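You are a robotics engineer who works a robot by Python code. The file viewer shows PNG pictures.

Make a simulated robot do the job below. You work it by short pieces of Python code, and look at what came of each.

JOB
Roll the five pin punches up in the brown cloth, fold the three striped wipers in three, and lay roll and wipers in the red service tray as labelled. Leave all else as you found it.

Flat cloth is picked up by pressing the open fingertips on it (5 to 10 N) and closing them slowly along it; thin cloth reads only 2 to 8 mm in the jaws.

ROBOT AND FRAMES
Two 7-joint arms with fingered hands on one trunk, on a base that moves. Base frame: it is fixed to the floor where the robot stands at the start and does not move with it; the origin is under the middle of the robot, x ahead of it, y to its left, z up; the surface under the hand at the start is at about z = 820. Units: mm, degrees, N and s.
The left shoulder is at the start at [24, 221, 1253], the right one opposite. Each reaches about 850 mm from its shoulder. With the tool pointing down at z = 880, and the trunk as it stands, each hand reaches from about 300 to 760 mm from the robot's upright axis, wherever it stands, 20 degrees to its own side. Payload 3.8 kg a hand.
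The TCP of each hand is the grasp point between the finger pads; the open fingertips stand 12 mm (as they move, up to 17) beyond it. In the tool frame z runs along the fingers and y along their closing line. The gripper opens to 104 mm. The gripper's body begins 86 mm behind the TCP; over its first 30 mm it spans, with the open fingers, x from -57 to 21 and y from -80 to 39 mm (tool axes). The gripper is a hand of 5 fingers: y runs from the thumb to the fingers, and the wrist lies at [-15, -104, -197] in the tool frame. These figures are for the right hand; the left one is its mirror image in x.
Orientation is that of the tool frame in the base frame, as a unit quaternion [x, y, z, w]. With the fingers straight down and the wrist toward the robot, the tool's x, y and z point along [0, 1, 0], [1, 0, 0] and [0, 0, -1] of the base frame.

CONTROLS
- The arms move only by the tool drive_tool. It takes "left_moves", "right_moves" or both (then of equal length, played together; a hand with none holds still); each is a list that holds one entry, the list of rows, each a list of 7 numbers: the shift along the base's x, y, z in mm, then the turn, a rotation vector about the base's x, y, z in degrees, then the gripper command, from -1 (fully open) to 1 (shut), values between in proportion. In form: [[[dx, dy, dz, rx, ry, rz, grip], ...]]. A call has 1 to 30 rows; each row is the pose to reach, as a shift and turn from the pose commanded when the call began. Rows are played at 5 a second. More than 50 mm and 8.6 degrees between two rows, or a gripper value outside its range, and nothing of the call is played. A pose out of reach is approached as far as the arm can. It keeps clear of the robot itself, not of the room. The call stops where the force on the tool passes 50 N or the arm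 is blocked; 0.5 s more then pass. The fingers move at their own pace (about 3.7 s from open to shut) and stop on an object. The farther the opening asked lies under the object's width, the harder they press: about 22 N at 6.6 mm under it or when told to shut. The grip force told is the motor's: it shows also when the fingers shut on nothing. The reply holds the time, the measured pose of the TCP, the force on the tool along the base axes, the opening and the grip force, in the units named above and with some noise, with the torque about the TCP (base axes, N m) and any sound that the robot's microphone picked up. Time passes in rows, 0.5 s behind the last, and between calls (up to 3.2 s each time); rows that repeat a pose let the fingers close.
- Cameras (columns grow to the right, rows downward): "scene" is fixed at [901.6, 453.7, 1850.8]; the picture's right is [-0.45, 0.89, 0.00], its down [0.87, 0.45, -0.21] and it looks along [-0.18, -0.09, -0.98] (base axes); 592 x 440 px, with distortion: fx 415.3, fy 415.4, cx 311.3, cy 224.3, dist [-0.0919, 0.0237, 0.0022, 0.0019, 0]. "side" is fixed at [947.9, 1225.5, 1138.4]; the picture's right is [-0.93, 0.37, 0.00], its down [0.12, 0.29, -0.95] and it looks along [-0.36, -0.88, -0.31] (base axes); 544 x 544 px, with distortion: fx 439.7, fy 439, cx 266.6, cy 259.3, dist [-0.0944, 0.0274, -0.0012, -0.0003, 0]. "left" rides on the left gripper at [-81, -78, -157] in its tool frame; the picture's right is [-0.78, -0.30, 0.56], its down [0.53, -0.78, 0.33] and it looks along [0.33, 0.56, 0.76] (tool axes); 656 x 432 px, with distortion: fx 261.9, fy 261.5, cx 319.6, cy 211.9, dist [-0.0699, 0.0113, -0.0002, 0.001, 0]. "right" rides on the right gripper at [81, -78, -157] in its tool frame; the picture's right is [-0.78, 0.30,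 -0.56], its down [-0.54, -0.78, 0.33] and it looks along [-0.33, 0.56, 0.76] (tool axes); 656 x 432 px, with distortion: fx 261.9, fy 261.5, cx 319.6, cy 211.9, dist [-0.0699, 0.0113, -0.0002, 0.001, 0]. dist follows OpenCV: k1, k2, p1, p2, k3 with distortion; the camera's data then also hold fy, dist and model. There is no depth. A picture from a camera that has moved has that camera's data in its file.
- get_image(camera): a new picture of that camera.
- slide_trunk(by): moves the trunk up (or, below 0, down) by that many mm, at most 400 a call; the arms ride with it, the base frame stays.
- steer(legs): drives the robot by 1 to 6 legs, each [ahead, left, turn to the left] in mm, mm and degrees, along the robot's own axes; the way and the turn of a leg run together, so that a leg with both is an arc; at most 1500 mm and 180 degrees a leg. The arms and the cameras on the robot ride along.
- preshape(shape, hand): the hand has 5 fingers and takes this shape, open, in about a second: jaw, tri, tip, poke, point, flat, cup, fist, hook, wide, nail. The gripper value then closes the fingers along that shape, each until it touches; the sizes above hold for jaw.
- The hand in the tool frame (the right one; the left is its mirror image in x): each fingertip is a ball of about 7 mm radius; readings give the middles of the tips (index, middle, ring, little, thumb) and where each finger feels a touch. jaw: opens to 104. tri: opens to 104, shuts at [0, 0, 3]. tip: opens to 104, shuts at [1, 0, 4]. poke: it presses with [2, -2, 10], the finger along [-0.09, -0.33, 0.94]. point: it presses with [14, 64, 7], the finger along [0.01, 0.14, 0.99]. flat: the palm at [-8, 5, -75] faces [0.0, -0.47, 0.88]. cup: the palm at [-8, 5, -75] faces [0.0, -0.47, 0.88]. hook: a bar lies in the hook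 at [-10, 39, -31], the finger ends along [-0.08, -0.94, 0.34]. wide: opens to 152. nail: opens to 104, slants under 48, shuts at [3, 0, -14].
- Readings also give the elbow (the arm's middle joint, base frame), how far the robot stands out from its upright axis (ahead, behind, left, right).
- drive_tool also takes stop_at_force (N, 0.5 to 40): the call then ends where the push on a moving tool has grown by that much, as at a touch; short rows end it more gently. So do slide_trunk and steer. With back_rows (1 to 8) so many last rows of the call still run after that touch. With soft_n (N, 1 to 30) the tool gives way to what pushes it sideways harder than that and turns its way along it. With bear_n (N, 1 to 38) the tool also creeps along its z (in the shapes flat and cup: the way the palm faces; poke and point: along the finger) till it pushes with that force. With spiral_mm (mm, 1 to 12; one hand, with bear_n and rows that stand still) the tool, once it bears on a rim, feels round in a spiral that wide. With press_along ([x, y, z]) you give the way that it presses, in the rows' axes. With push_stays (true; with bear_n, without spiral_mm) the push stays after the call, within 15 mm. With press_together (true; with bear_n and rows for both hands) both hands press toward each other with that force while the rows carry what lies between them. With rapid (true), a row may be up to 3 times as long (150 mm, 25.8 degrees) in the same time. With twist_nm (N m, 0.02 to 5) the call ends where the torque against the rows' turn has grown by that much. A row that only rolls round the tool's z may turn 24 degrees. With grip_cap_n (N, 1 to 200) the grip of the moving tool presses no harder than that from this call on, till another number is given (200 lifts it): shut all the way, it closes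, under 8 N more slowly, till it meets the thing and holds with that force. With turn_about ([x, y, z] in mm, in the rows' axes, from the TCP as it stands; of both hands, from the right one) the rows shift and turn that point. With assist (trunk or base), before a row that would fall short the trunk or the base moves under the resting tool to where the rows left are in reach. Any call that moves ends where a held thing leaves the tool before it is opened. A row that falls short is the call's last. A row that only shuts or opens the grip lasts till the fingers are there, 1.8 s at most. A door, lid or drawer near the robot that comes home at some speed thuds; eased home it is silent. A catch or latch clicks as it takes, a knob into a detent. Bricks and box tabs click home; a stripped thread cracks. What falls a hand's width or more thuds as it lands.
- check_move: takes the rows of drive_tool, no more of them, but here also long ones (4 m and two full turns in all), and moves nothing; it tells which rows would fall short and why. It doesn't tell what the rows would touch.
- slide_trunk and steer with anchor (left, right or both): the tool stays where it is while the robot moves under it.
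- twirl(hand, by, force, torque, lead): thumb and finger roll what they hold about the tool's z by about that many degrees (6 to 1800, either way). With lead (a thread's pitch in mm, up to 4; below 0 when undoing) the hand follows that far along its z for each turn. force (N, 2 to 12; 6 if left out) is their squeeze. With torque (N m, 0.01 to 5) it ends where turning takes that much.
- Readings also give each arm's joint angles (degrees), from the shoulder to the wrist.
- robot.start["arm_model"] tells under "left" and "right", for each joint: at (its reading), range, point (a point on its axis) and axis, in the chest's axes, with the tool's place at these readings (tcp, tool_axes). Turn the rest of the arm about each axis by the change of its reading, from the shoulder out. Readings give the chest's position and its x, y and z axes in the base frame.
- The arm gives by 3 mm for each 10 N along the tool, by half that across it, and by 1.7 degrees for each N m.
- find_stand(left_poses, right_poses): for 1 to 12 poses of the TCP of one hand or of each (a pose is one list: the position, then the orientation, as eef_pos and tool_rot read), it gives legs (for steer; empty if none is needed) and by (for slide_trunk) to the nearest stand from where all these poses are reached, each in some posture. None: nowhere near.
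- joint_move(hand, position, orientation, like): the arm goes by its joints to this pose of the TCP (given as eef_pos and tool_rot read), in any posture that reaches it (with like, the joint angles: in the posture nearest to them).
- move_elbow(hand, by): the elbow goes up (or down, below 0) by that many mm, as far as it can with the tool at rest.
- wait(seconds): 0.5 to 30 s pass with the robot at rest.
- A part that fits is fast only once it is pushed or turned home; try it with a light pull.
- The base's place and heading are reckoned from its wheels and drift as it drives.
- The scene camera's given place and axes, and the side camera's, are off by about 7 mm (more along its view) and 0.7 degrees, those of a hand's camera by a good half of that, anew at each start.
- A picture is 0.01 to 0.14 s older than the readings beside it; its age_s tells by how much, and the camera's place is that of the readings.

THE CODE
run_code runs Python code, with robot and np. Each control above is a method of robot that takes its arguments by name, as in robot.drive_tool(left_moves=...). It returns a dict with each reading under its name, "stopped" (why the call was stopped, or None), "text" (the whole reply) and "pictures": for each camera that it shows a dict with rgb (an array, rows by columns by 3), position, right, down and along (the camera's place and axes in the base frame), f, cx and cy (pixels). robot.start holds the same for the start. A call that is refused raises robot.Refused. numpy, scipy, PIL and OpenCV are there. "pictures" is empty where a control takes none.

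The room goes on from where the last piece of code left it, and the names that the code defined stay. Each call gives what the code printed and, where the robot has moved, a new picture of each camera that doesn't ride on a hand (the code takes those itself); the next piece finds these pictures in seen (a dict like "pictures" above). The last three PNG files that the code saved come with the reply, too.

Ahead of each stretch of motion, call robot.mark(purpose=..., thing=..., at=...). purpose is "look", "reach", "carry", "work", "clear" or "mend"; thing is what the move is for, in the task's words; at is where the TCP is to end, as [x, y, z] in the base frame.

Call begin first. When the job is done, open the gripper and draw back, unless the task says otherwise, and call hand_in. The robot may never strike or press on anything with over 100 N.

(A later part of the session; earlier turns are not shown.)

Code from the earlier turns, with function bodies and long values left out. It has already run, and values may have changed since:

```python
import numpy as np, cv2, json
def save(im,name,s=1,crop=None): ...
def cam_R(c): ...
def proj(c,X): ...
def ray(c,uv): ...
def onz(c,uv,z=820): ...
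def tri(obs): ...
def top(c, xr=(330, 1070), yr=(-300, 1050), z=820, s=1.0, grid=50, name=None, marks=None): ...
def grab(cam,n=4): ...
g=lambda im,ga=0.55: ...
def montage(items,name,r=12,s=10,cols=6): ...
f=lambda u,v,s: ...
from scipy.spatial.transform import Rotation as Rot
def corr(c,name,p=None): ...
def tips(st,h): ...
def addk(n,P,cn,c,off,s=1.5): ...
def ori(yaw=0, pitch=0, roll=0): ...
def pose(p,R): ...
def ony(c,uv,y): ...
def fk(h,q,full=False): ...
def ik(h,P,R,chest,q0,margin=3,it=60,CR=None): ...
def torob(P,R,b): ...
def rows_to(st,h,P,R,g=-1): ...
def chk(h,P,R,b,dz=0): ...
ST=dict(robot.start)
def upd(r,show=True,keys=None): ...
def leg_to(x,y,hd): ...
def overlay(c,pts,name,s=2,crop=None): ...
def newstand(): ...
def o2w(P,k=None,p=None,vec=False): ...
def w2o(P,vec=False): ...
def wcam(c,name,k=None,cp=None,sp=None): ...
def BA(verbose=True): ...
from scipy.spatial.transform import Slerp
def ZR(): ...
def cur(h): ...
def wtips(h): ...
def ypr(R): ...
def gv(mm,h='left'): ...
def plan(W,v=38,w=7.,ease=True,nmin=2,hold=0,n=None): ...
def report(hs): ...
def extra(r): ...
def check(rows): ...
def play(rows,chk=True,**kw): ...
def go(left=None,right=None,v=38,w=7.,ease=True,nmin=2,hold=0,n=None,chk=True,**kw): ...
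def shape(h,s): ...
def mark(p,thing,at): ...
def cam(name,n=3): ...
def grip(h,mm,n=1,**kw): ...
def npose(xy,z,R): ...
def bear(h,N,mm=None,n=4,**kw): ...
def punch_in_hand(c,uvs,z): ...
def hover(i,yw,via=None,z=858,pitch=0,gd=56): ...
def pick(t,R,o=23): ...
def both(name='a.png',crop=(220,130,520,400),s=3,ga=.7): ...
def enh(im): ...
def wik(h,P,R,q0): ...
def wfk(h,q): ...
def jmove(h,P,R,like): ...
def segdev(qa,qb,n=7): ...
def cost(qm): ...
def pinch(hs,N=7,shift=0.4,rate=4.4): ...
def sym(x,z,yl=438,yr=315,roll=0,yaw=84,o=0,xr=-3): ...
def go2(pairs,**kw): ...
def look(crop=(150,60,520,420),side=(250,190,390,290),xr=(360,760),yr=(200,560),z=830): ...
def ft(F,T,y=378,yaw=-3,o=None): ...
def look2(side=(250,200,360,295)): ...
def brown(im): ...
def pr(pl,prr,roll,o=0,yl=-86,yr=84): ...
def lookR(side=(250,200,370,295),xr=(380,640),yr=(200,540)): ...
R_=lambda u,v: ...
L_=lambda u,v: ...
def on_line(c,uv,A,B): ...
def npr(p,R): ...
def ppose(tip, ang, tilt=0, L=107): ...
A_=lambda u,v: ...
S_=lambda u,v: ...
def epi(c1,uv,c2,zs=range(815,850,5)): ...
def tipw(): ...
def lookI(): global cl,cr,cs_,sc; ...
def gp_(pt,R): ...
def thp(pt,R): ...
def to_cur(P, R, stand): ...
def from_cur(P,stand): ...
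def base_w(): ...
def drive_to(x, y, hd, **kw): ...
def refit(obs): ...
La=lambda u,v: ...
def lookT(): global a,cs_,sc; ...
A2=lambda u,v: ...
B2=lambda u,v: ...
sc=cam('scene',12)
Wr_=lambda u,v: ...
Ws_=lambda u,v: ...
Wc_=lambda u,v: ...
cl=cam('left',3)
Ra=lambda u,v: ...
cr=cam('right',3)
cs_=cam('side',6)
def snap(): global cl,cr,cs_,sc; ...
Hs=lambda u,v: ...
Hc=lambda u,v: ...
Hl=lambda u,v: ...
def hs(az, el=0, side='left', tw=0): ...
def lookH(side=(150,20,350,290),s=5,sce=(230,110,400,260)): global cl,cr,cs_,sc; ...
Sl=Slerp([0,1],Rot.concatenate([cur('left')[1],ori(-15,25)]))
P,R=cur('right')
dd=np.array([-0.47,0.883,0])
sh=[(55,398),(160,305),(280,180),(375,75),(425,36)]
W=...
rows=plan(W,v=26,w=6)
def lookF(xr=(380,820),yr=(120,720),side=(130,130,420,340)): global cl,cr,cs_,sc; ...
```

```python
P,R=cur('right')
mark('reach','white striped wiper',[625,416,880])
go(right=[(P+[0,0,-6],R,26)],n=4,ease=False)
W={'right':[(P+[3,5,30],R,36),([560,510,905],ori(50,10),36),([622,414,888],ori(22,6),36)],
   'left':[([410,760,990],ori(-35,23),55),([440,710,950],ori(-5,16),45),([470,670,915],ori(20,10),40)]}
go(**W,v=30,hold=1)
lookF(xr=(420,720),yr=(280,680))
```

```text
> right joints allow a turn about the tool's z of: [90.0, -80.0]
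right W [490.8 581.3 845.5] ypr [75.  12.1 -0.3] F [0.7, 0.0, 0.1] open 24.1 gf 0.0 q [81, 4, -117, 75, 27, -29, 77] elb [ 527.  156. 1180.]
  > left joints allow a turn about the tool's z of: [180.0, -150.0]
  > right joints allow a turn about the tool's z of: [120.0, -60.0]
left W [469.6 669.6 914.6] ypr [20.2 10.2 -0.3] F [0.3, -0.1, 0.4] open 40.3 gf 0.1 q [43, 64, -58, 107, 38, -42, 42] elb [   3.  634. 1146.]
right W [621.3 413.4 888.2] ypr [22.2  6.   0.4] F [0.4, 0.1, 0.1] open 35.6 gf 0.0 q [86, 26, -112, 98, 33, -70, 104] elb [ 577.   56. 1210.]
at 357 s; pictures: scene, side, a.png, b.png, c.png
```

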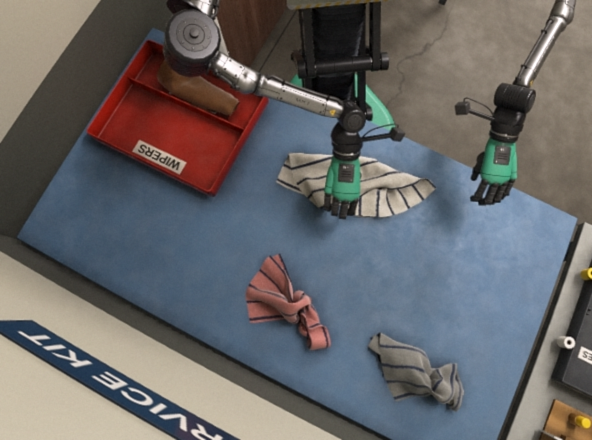

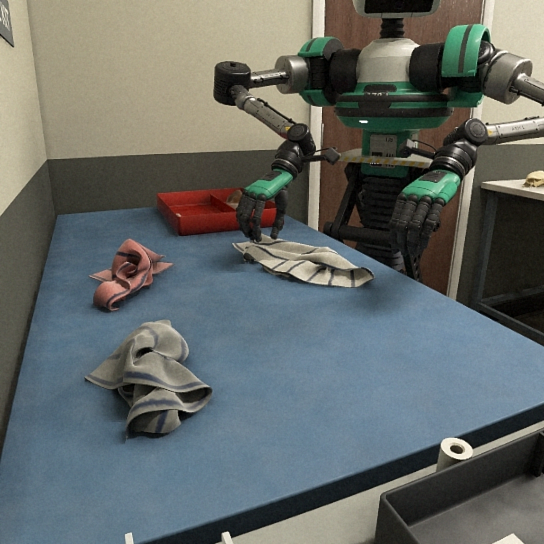

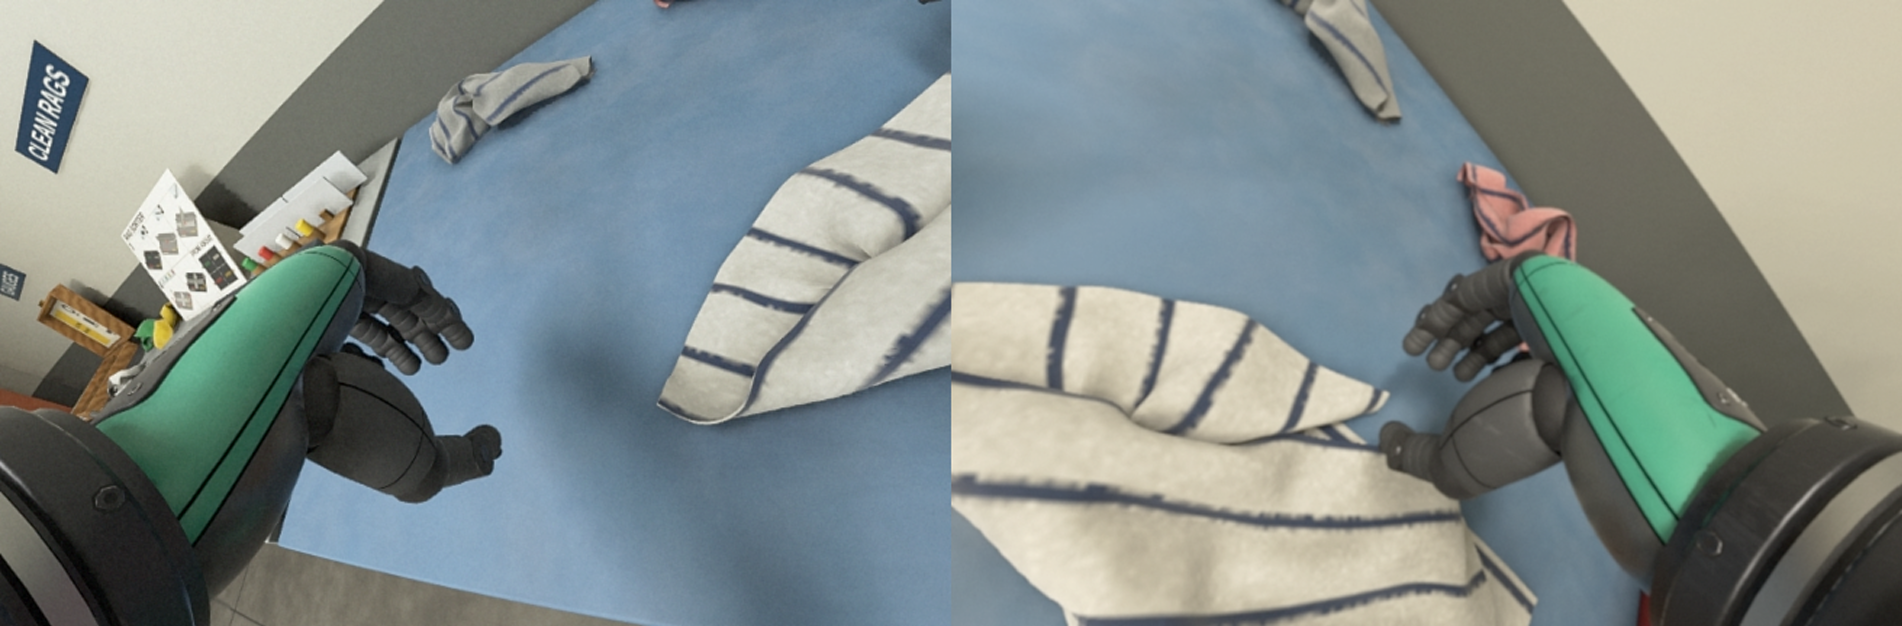

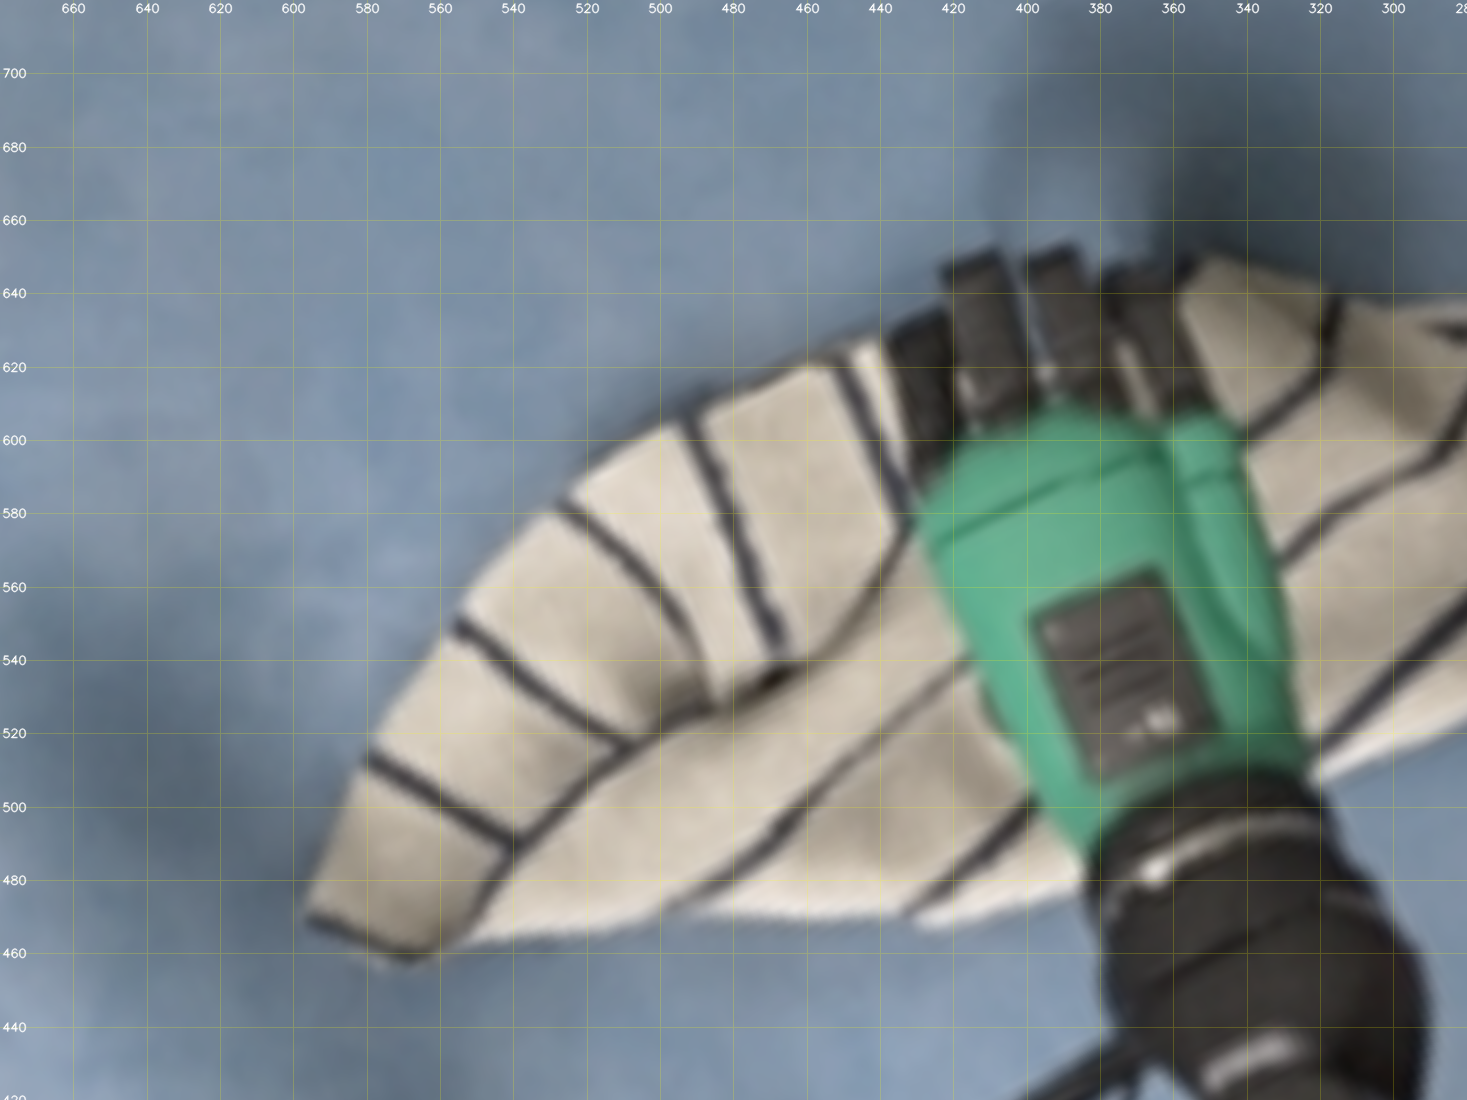

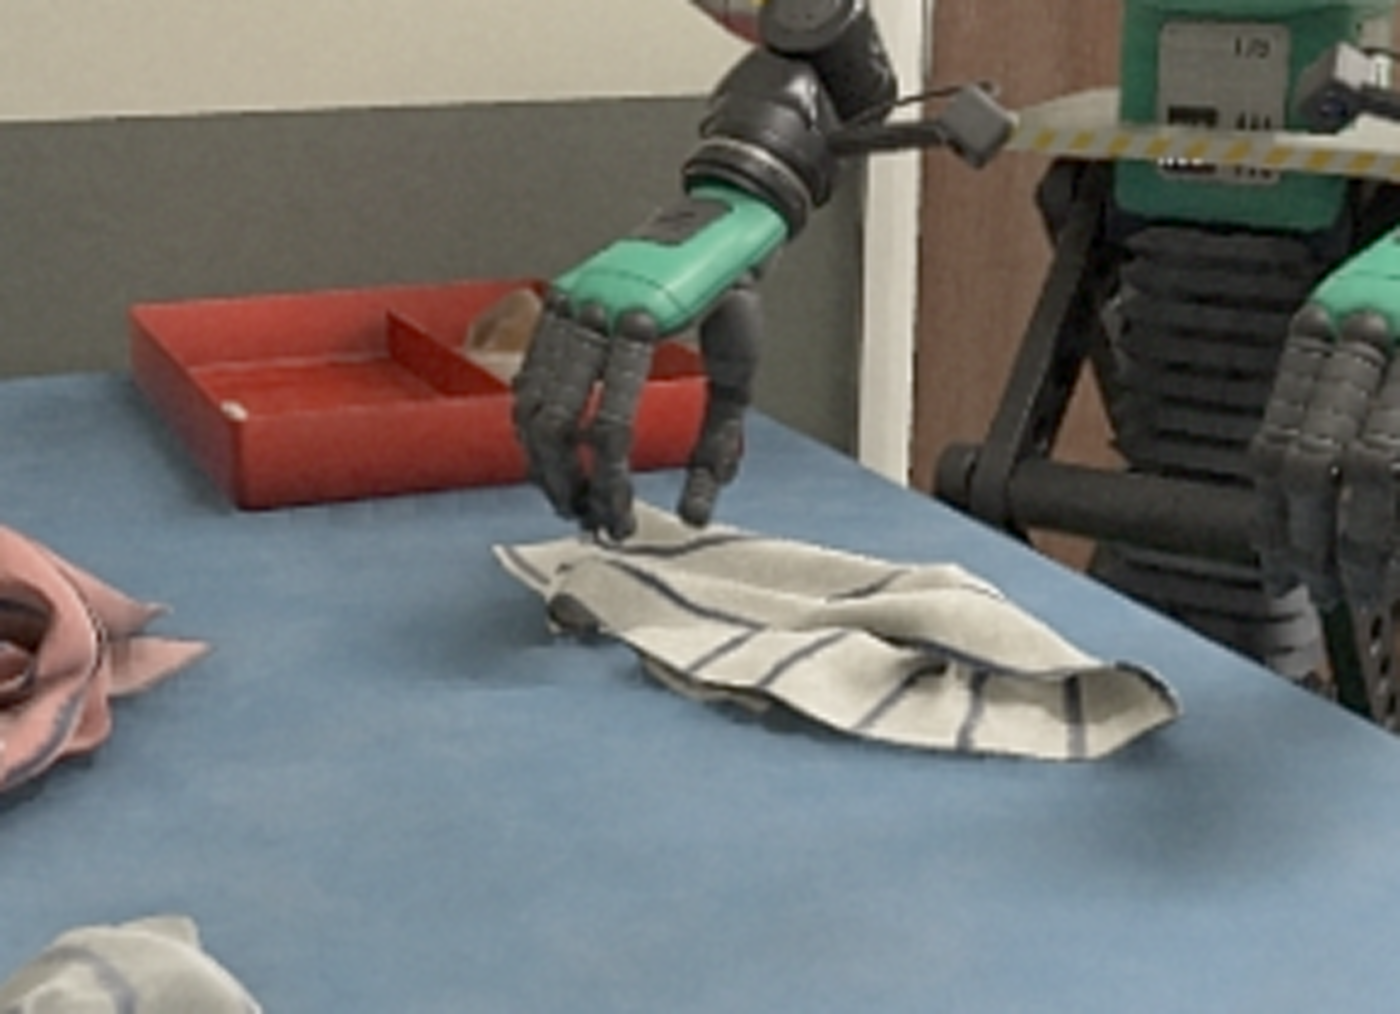

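```python
def T_(xr,yr,z=830):
    s=min(1500/(yr[1]-yr[0]),1100/(xr[1]-xr[0])); return lambda u,v:proj(sc,[xr[1]-v/s,yr[1]-u/s,z])
def S2(side):
    s=1400/(side[2]-side[0]); return lambda u,v:(side[0]+(u+.5)/s-.5,side[1]+(v+.5)/s-.5)
tt=T_((420,720),(280,680)); ss=S2((130,130,420,340))
scC=proj(sc,[643,402,830])
print('Ch',tri([(cr,B2(1390,393)),(sc,scC)]),tri([(cr,B2(1390,393)),(sc,scC),(cs_,ss(603,630))]))
print('hem s2',tri([(cr,B2(1314,363)),(sc,tt(840,355)),(cs_,ss(688,672))]))
print('hem s3',tri([(cr,B2(1253,320)),(sc,tt(686,420)),(cs_,ss(762,688))]))
print('Ch long',tri([(cr,B2(1340,422)),(sc,proj(sc,[606,414,830]))]))
print('K',tri([(cl,A2(658,403)),(sc,tt(303,915)),(cs_,ss(1182,714))]))
print('K s2',tri([(cl,A2(682,350)),(sc,tt(365,758)),(cs_,ss(1078,758))]))
print('K long',tri([(cl,A2(715,423)),(sc,tt(410,965))]))
save(g(cr['rgb'],.8),'a.png',7,crop=(200,200,370,350)); save(g(cs_['rgb'],.7),'c.png',18,crop=(235,240,305,290))
```

```text
Ch (array([644.7, 404.4, 834.8]), [array([1.3, 1.9]), array([0.7, 0.5])]) (array([643.8, 404.7, 834.7]), [array([0.5, 2.3]), array([1. , 0.3]), array([-0.7, -0.1])])
hem s2 (array([621.9, 451.8, 827.4]), [array([0.7, 0.6]), array([ 0.4, -0. ]), array([-0.2,  0.1])])
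hem s3 (array([606.4, 493.3, 832.8]), [array([-0.1,  0.6]), array([0.2, 0.1]), array([-0.1, -0.1])])
Ch long (array([607. , 415.5, 832.2]), [array([0.9, 1.4]), array([0.5, 0.3])])
K (array([474.1, 597.1, 838.7]), [array([ 1.6, -0.5]), array([0.4, 0.1]), array([0.2, 0. ])])
K s2 (array([510.2, 582.2, 820.5]), [array([ 1. , -0.3]), array([0.1, 0.3]), array([ 0.4, -0.1])])
K long (array([460.3, 570.6, 837.7]), [array([ 5.2, -0.1]), array([1.2, 0.6])])
at 357 s; pictures: a.png, c.png
```

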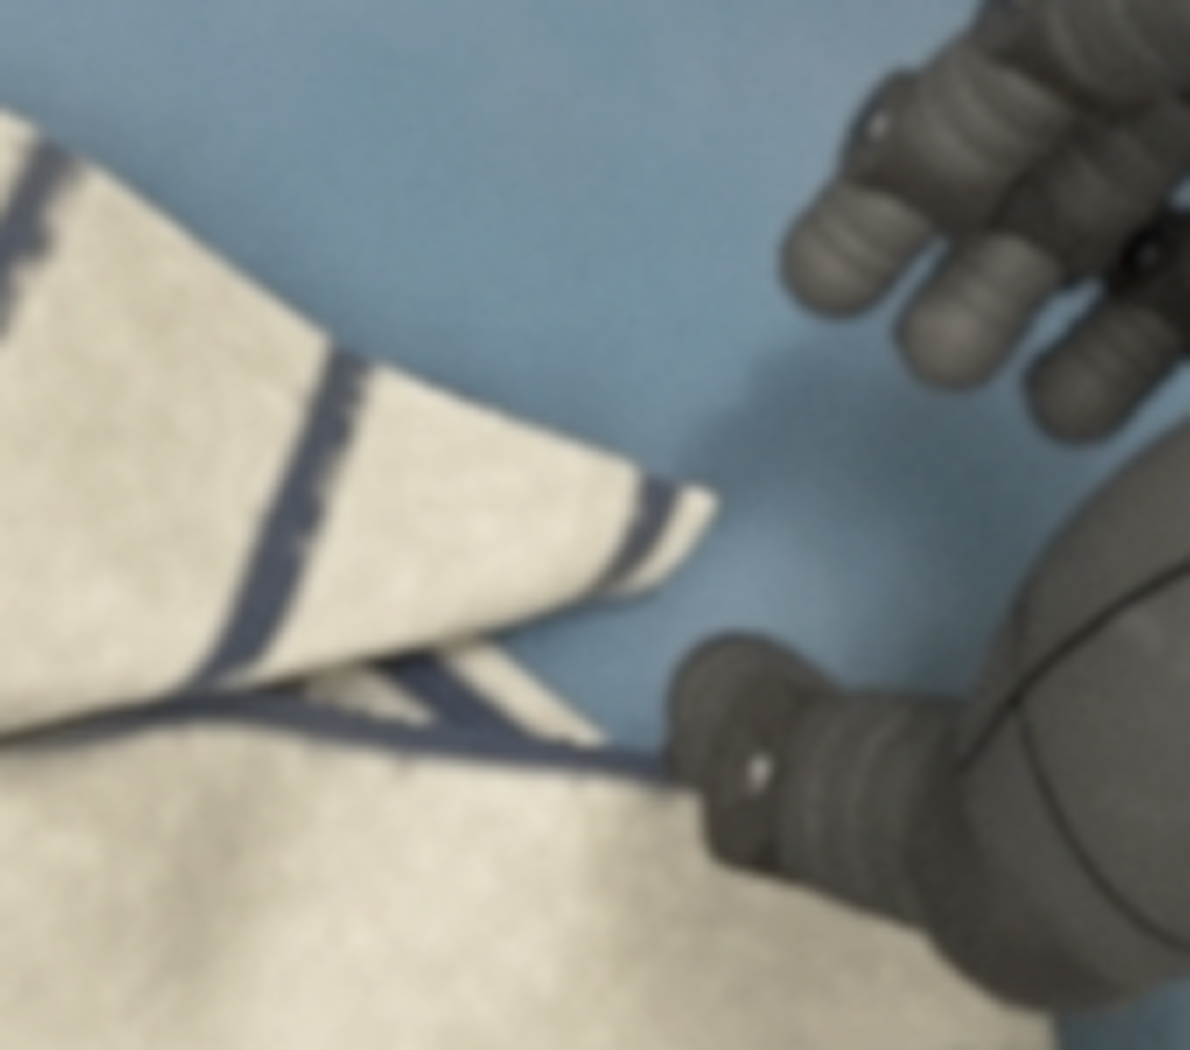

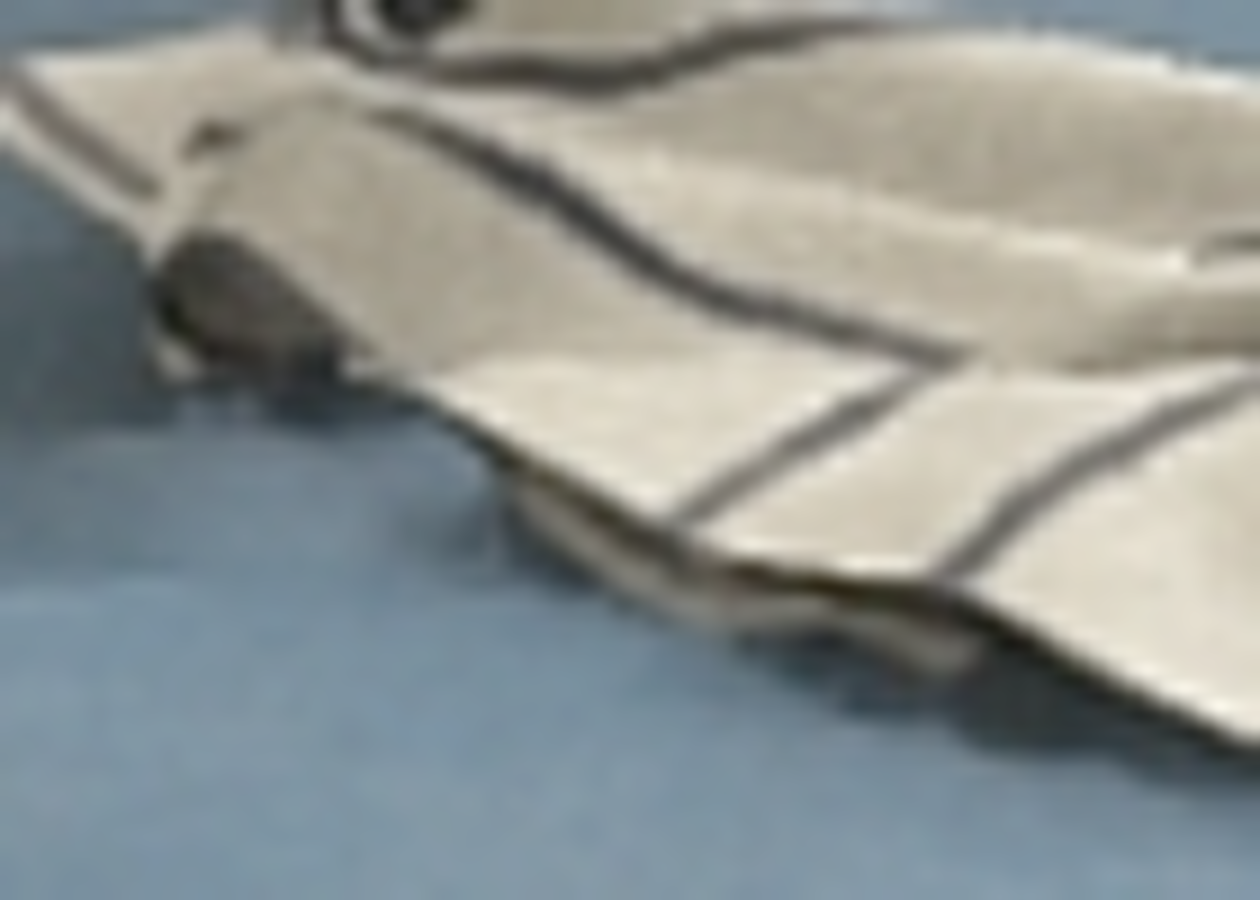

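```python
def fpose(h,F,R,o):
    # TCP pose such that the finger pads' centre line (between index and middle) is at F
    return np.array(F,float)-R.apply([0,7+o/2,4])
def scoop(h,Hm,az,zf=827.5,depth=10,pitch=-18,o=30,cap=14,roll=0,other=None,look=True):
    R=ori(az,pitch,roll); n_=np.array([np.cos(np.radians(az)),np.sin(np.radians(az)),0]); H=np.r_[Hm[:2],zf]
    W={h:[(fpose(h,H+18*n_+[0,0,26],R,o),R,o),(fpose(h,H+15*n_,R,o),R,o)]}
    go(**W,v=16,w=6)
    go(**{h:[(fpose(h,H-depth*n_,R,o),R,o)]},v=6,ease=False)
    if look: c_=cam(h,2); b_=c_['rgb'].copy()
    go(**{h:[(fpose(h,H-depth*n_+[0,0,2],R,0),R,0)]},n=7,ease=False,hold=3,grip_cap_n=cap)
    print(ST[h+'_fingertips'])
    if look:
        c_=cam(h,2); x0=190 if h=='right' else 230
        save(np.hstack([g(b_,.8)[170:380,x0:x0+220],g(c_['rgb'],.8)[170:380,x0:x0+220]]),'a.png',4)
mark('reach','white striped wiper',[625,418,830])
scoop('right',[635.5,422.5],25.5)
cs_=cam('side',4); save(g(cs_['rgb'],.7),'c.png',14,crop=(225,215,315,290))
```

```text
> right joints allow a turn about the tool's z of: [60.0, -80.0]
right W [631.2 420.7 837.7] ypr [ 25.5 -18.   -0.2] F [0.7, 0.0, 0.1] open 31.3 gf 0.0 q [81, 20, -106, 72, 66, -60, 71] elb [ 563.   88. 1186.]
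  > right joints allow a turn about the tool's z of: [70.0, -100.0]
right W [609.1 409.4 839.2] ypr [ 25.5 -18.   -0.2] F [0.7, 0.0, -0.2] open 31.3 gf 0.1 q [82, 22, -108, 80, 64, -61, 76] elb [ 568.   77. 1192.]
  > left_mean force: [0.22, -0.19, 0.5]
  > right_mean force: [0.42, 0.07, -0.14]
  > right joints allow a turn about the tool's z of: [60.0, -90.0]
right W [621.6 416.  834.8] ypr [ 25.4 -18.1   0.3] F [0.4, 0.0, -0.1] open 0.0 gf 13.9 q [81, 21, -107, 75, 65, -60, 73] elb [ 565.   83. 1187.]
[[5.2, 3.0, 4.2], [-11.1, 1.6, 4.6], [-28.0, -0.7, -0.1], [-42.9, 2.4, -12.1], [-0.7, -7.5, 4.0]]
at 363 s; pictures: scene, side, a.png, c.png
```

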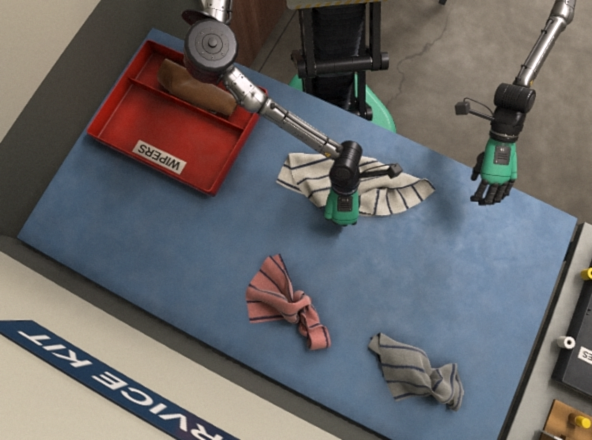

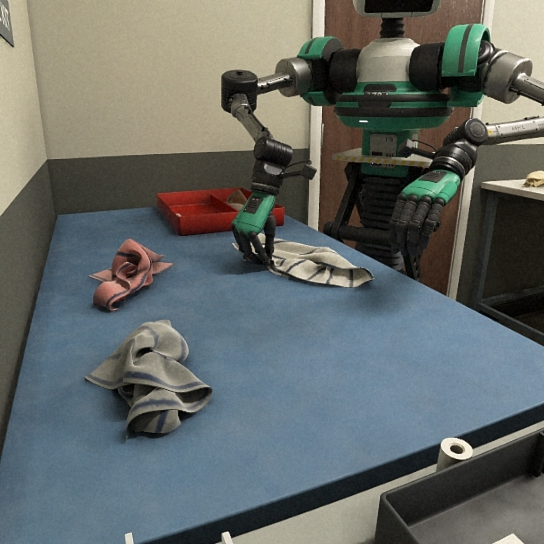

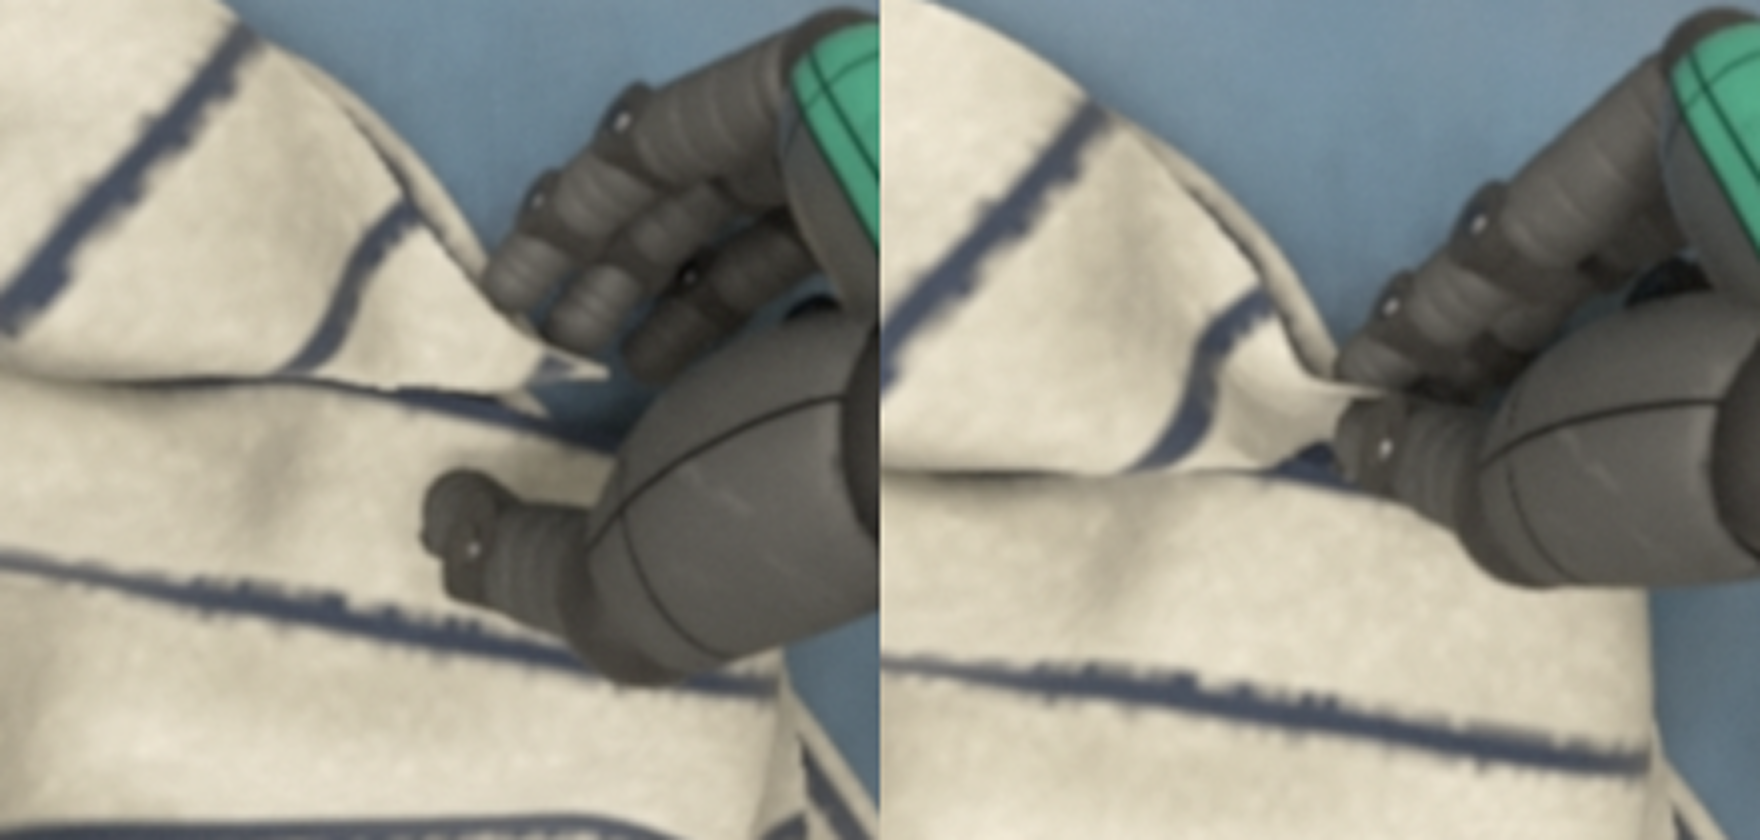

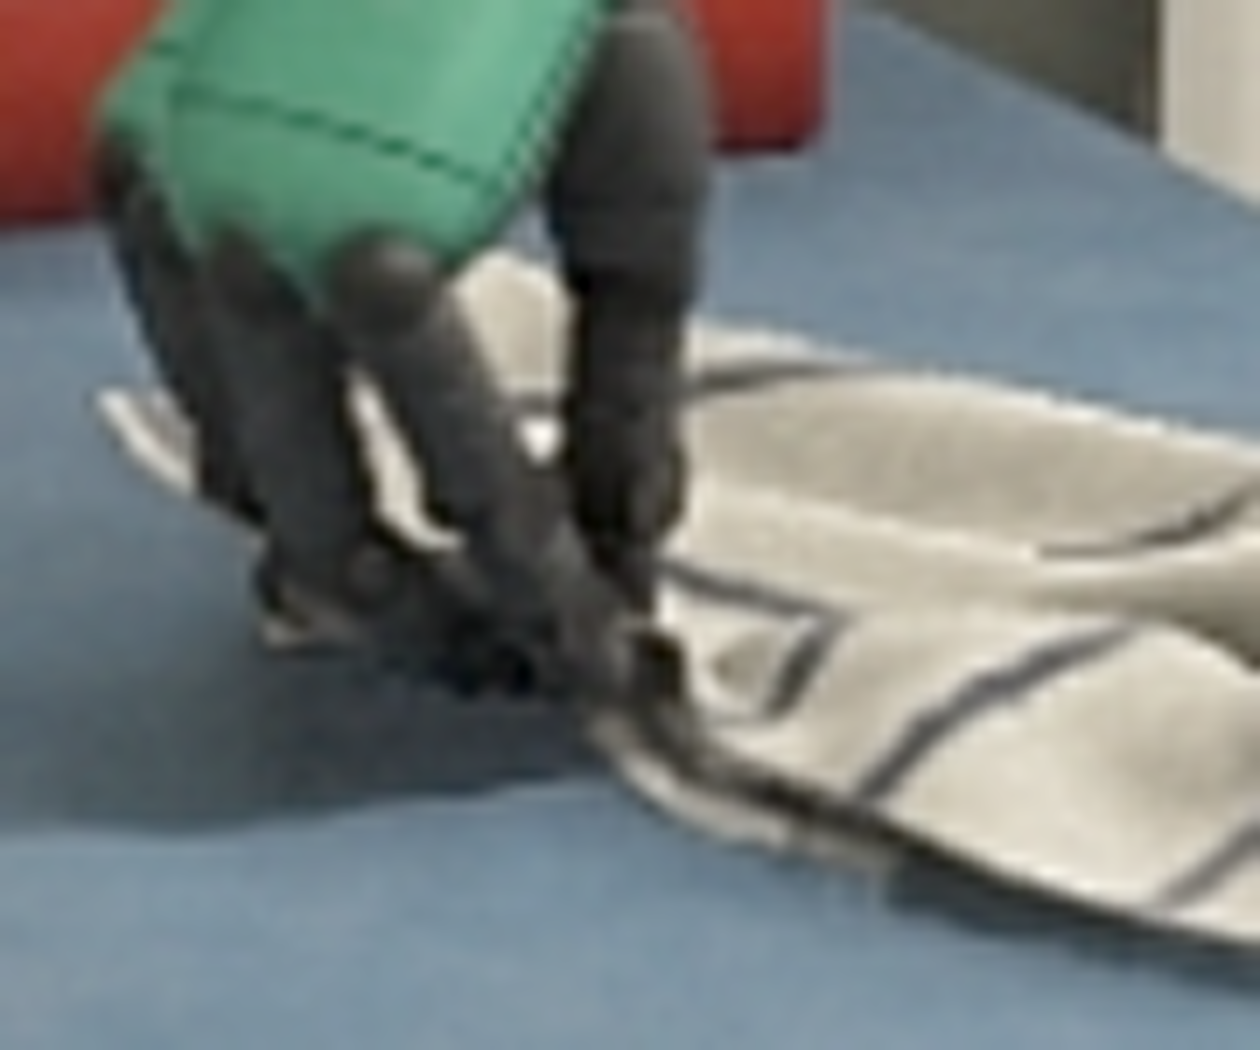

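```python
P,R=cur('right')
mark('reach','white striped wiper',[481,588,835])
W={'right':[(P+[6,4,22],ori(20,-17),0),([648,432,878],ori(10,-15),0)],'left':[([474,635,900],ori(48,0),30),([480,596,876],ori(75,-8),22)]}
go(**W,v=20,w=6,hold=1)
lookF(xr=(420,720),yr=(280,680))
save(g(cl['rgb'],.8),'a.png',5,crop=(230,140,530,380))
```

```text
> left joints allow a turn about the tool's z of: [180.0, -110.0]
  > right joints allow a turn about the tool's z of: [50.0, -100.0]
left W [480.3 595.2 876. ] ypr [74.9 -8.3  0.2] F [-0.2, 0.0, 0.0] open 22.3 gf 0.1 q [45, 35, -57, 98, 24, -95, 89] elb [ 119.  588. 1075.]
right W [647.8 432.  878.2] ypr [ 10.  -14.8   0. ] F [0.4, -0.2, -0.3] open 0.0 gf 13.9 q [85, 18, -106, 72, 65, -68, 87] elb [ 564.   99. 1207.]
at 366 s; pictures: scene, side, b.png, c.png, a.png
```

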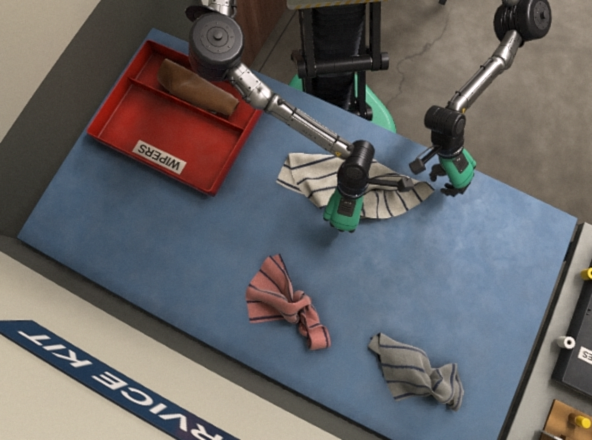

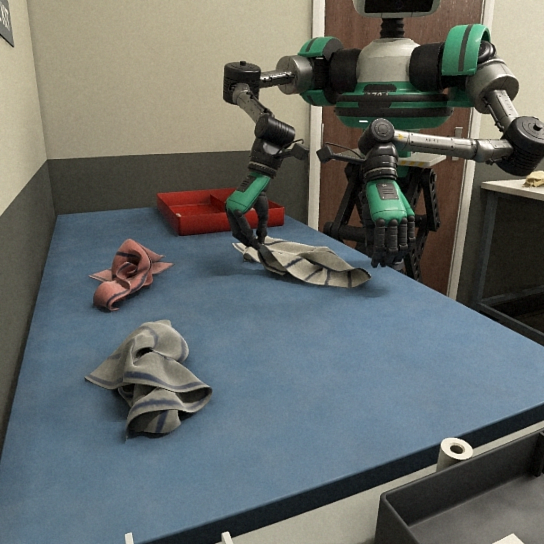

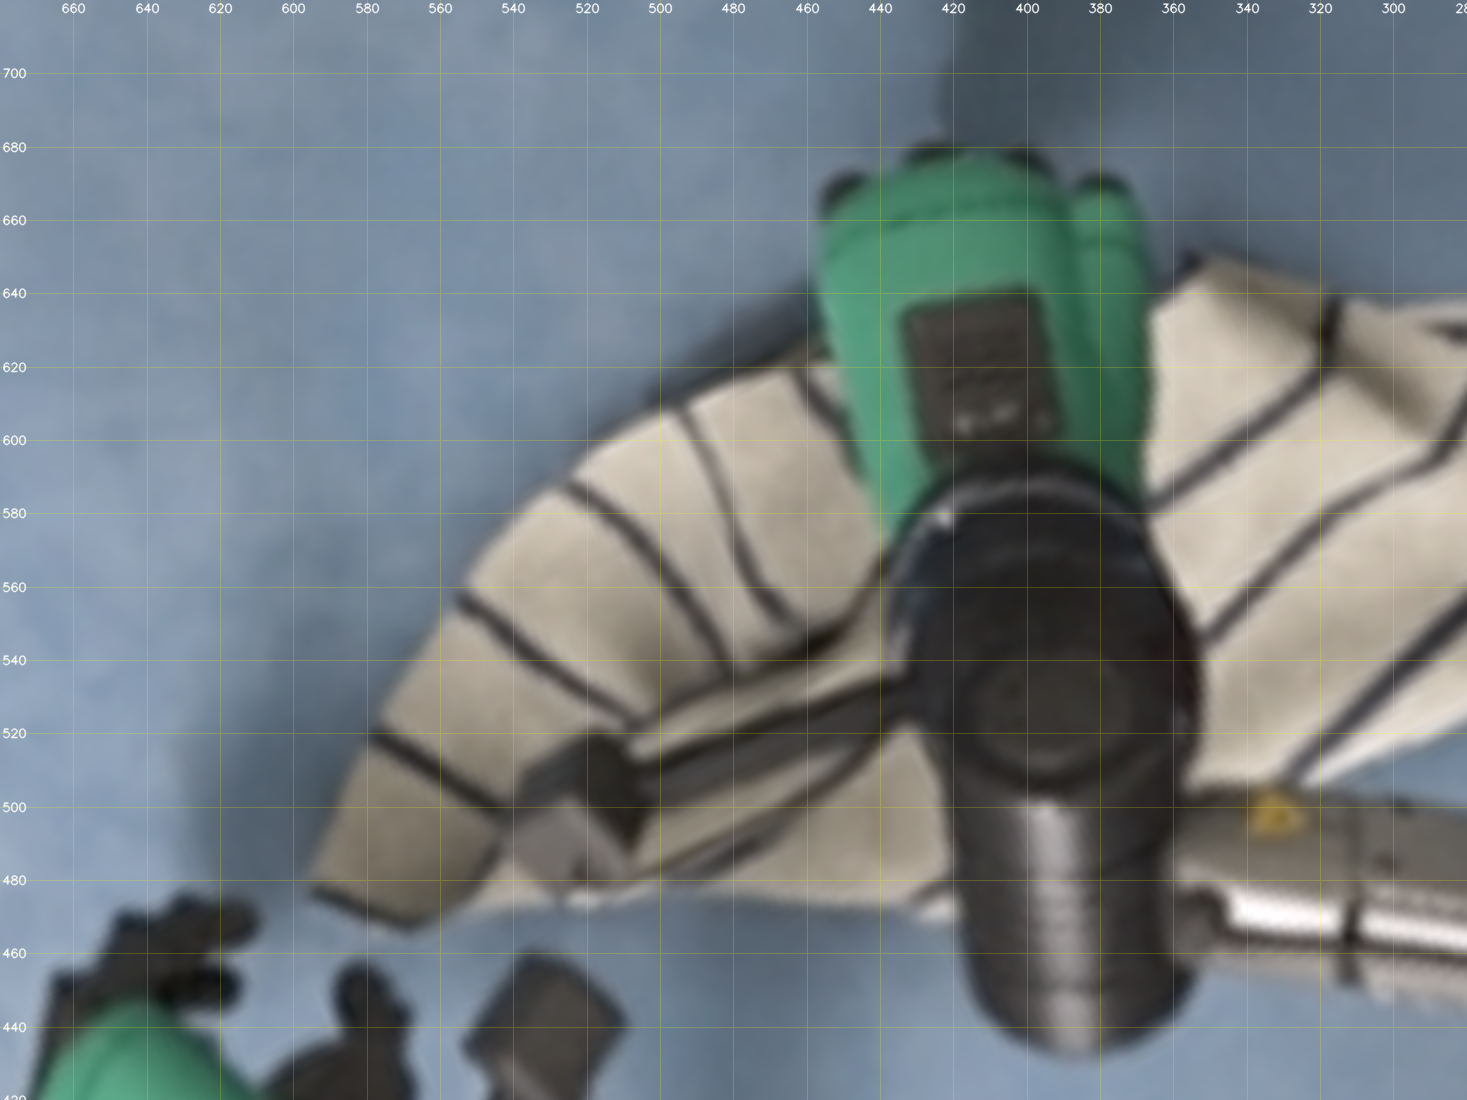

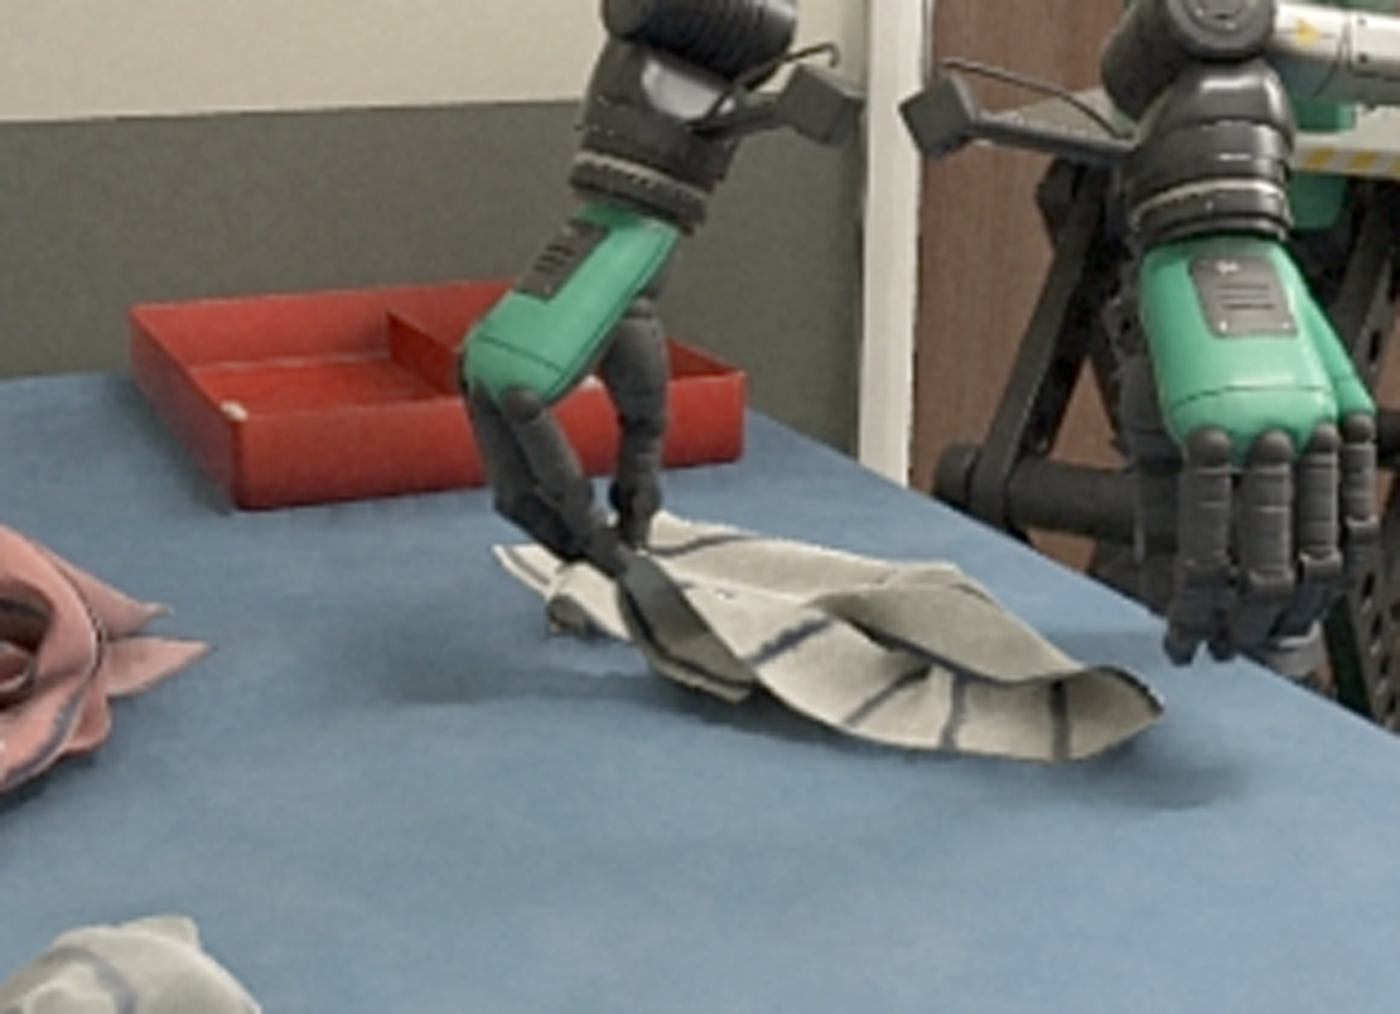

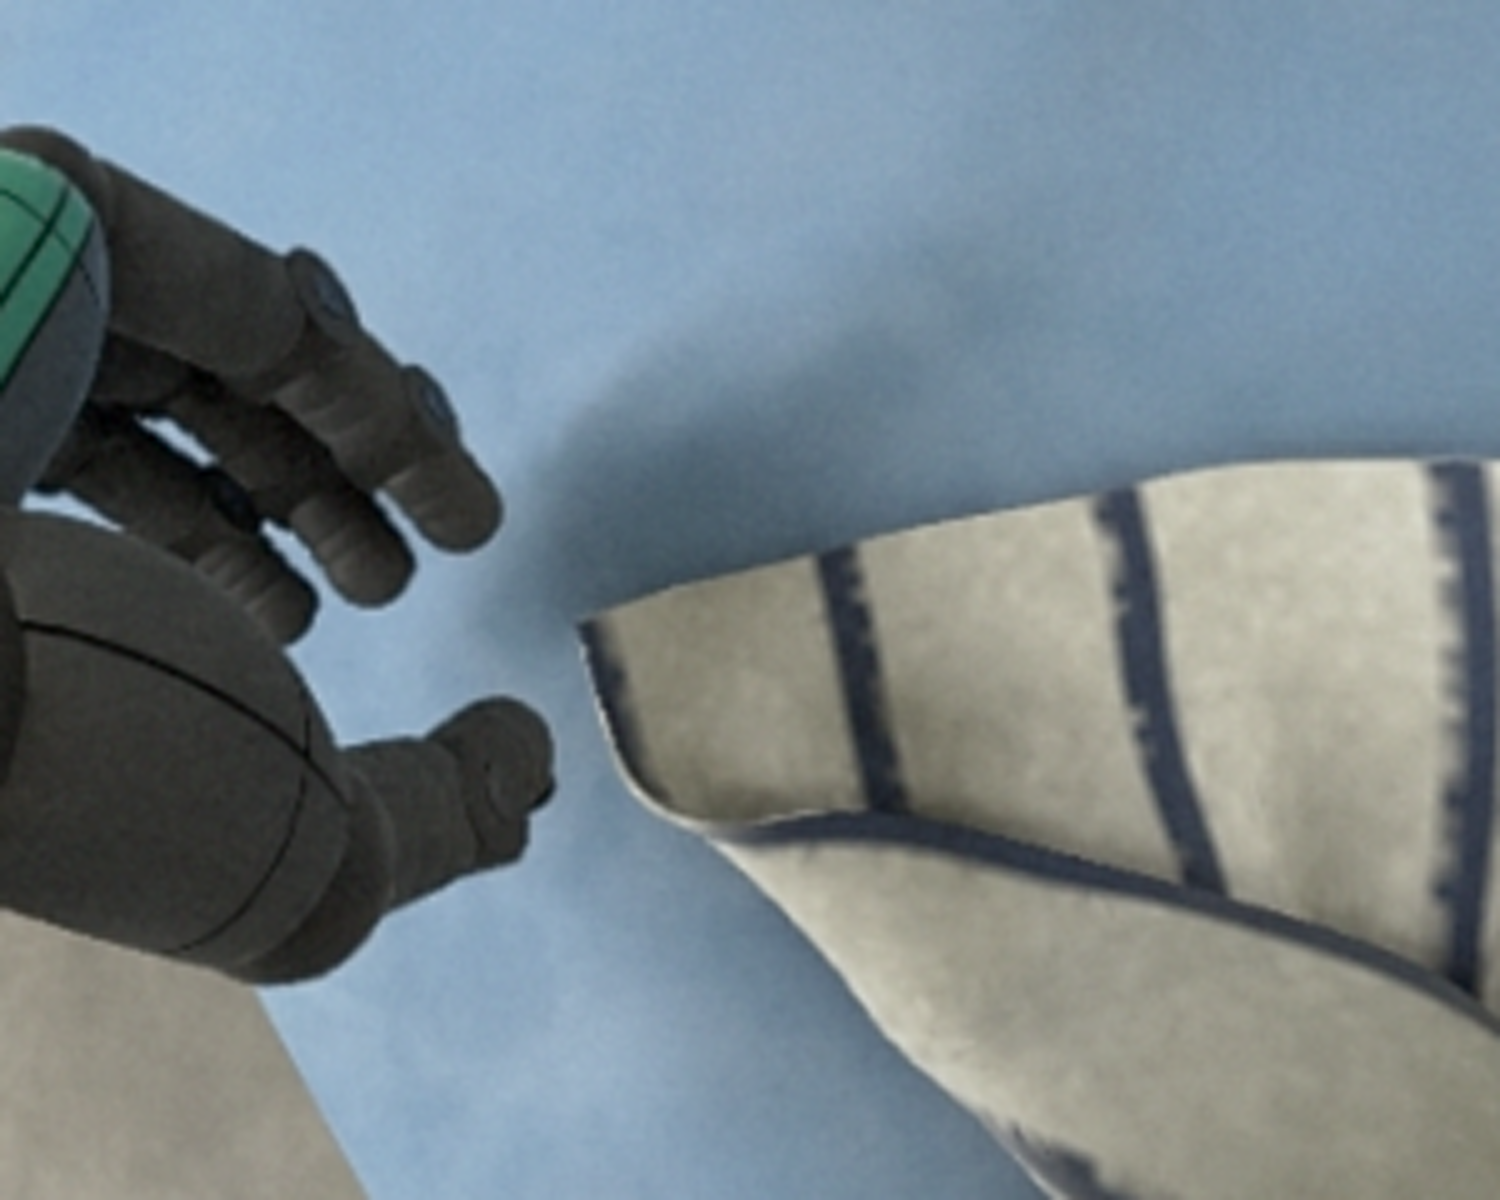

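```python
import inspect
print(cur('left'),cur('right'))
lookF((400,750),(180,680),(150,130,400,330)) if False else None
```

```text
(array([480.3, 595.2, 876. ]), Rotation.from_matrix(array([[-1. ,  0.3, -0. ],
                            [ 0.3,  1. , -0.1],
                            [ 0. , -0.1, -1. ]]))) (array([647.8, 432. , 878.2]), Rotation.from_matrix(array([[-0.2,  1. , -0.3],
                            [ 1. ,  0.2, -0. ],
                            [ 0. , -0.3, -1. ]])))
at 366 s; pictures: none, as the robot has not moved
```

```python
np.set_printoptions(precision=1,suppress=True)
lookF((380,760),(160,700),(150,130,400,330))
print(wtips('left'))
```

```text
[[490.9 610.2 869.1]
 [473.6 615.4 869.8]
 [458.5 619.8 874.3]
 [445.1 627.5 885. ]
 [475.6 577.1 875.3]]
at 366 s; pictures: a.png, b.png, c.png
```

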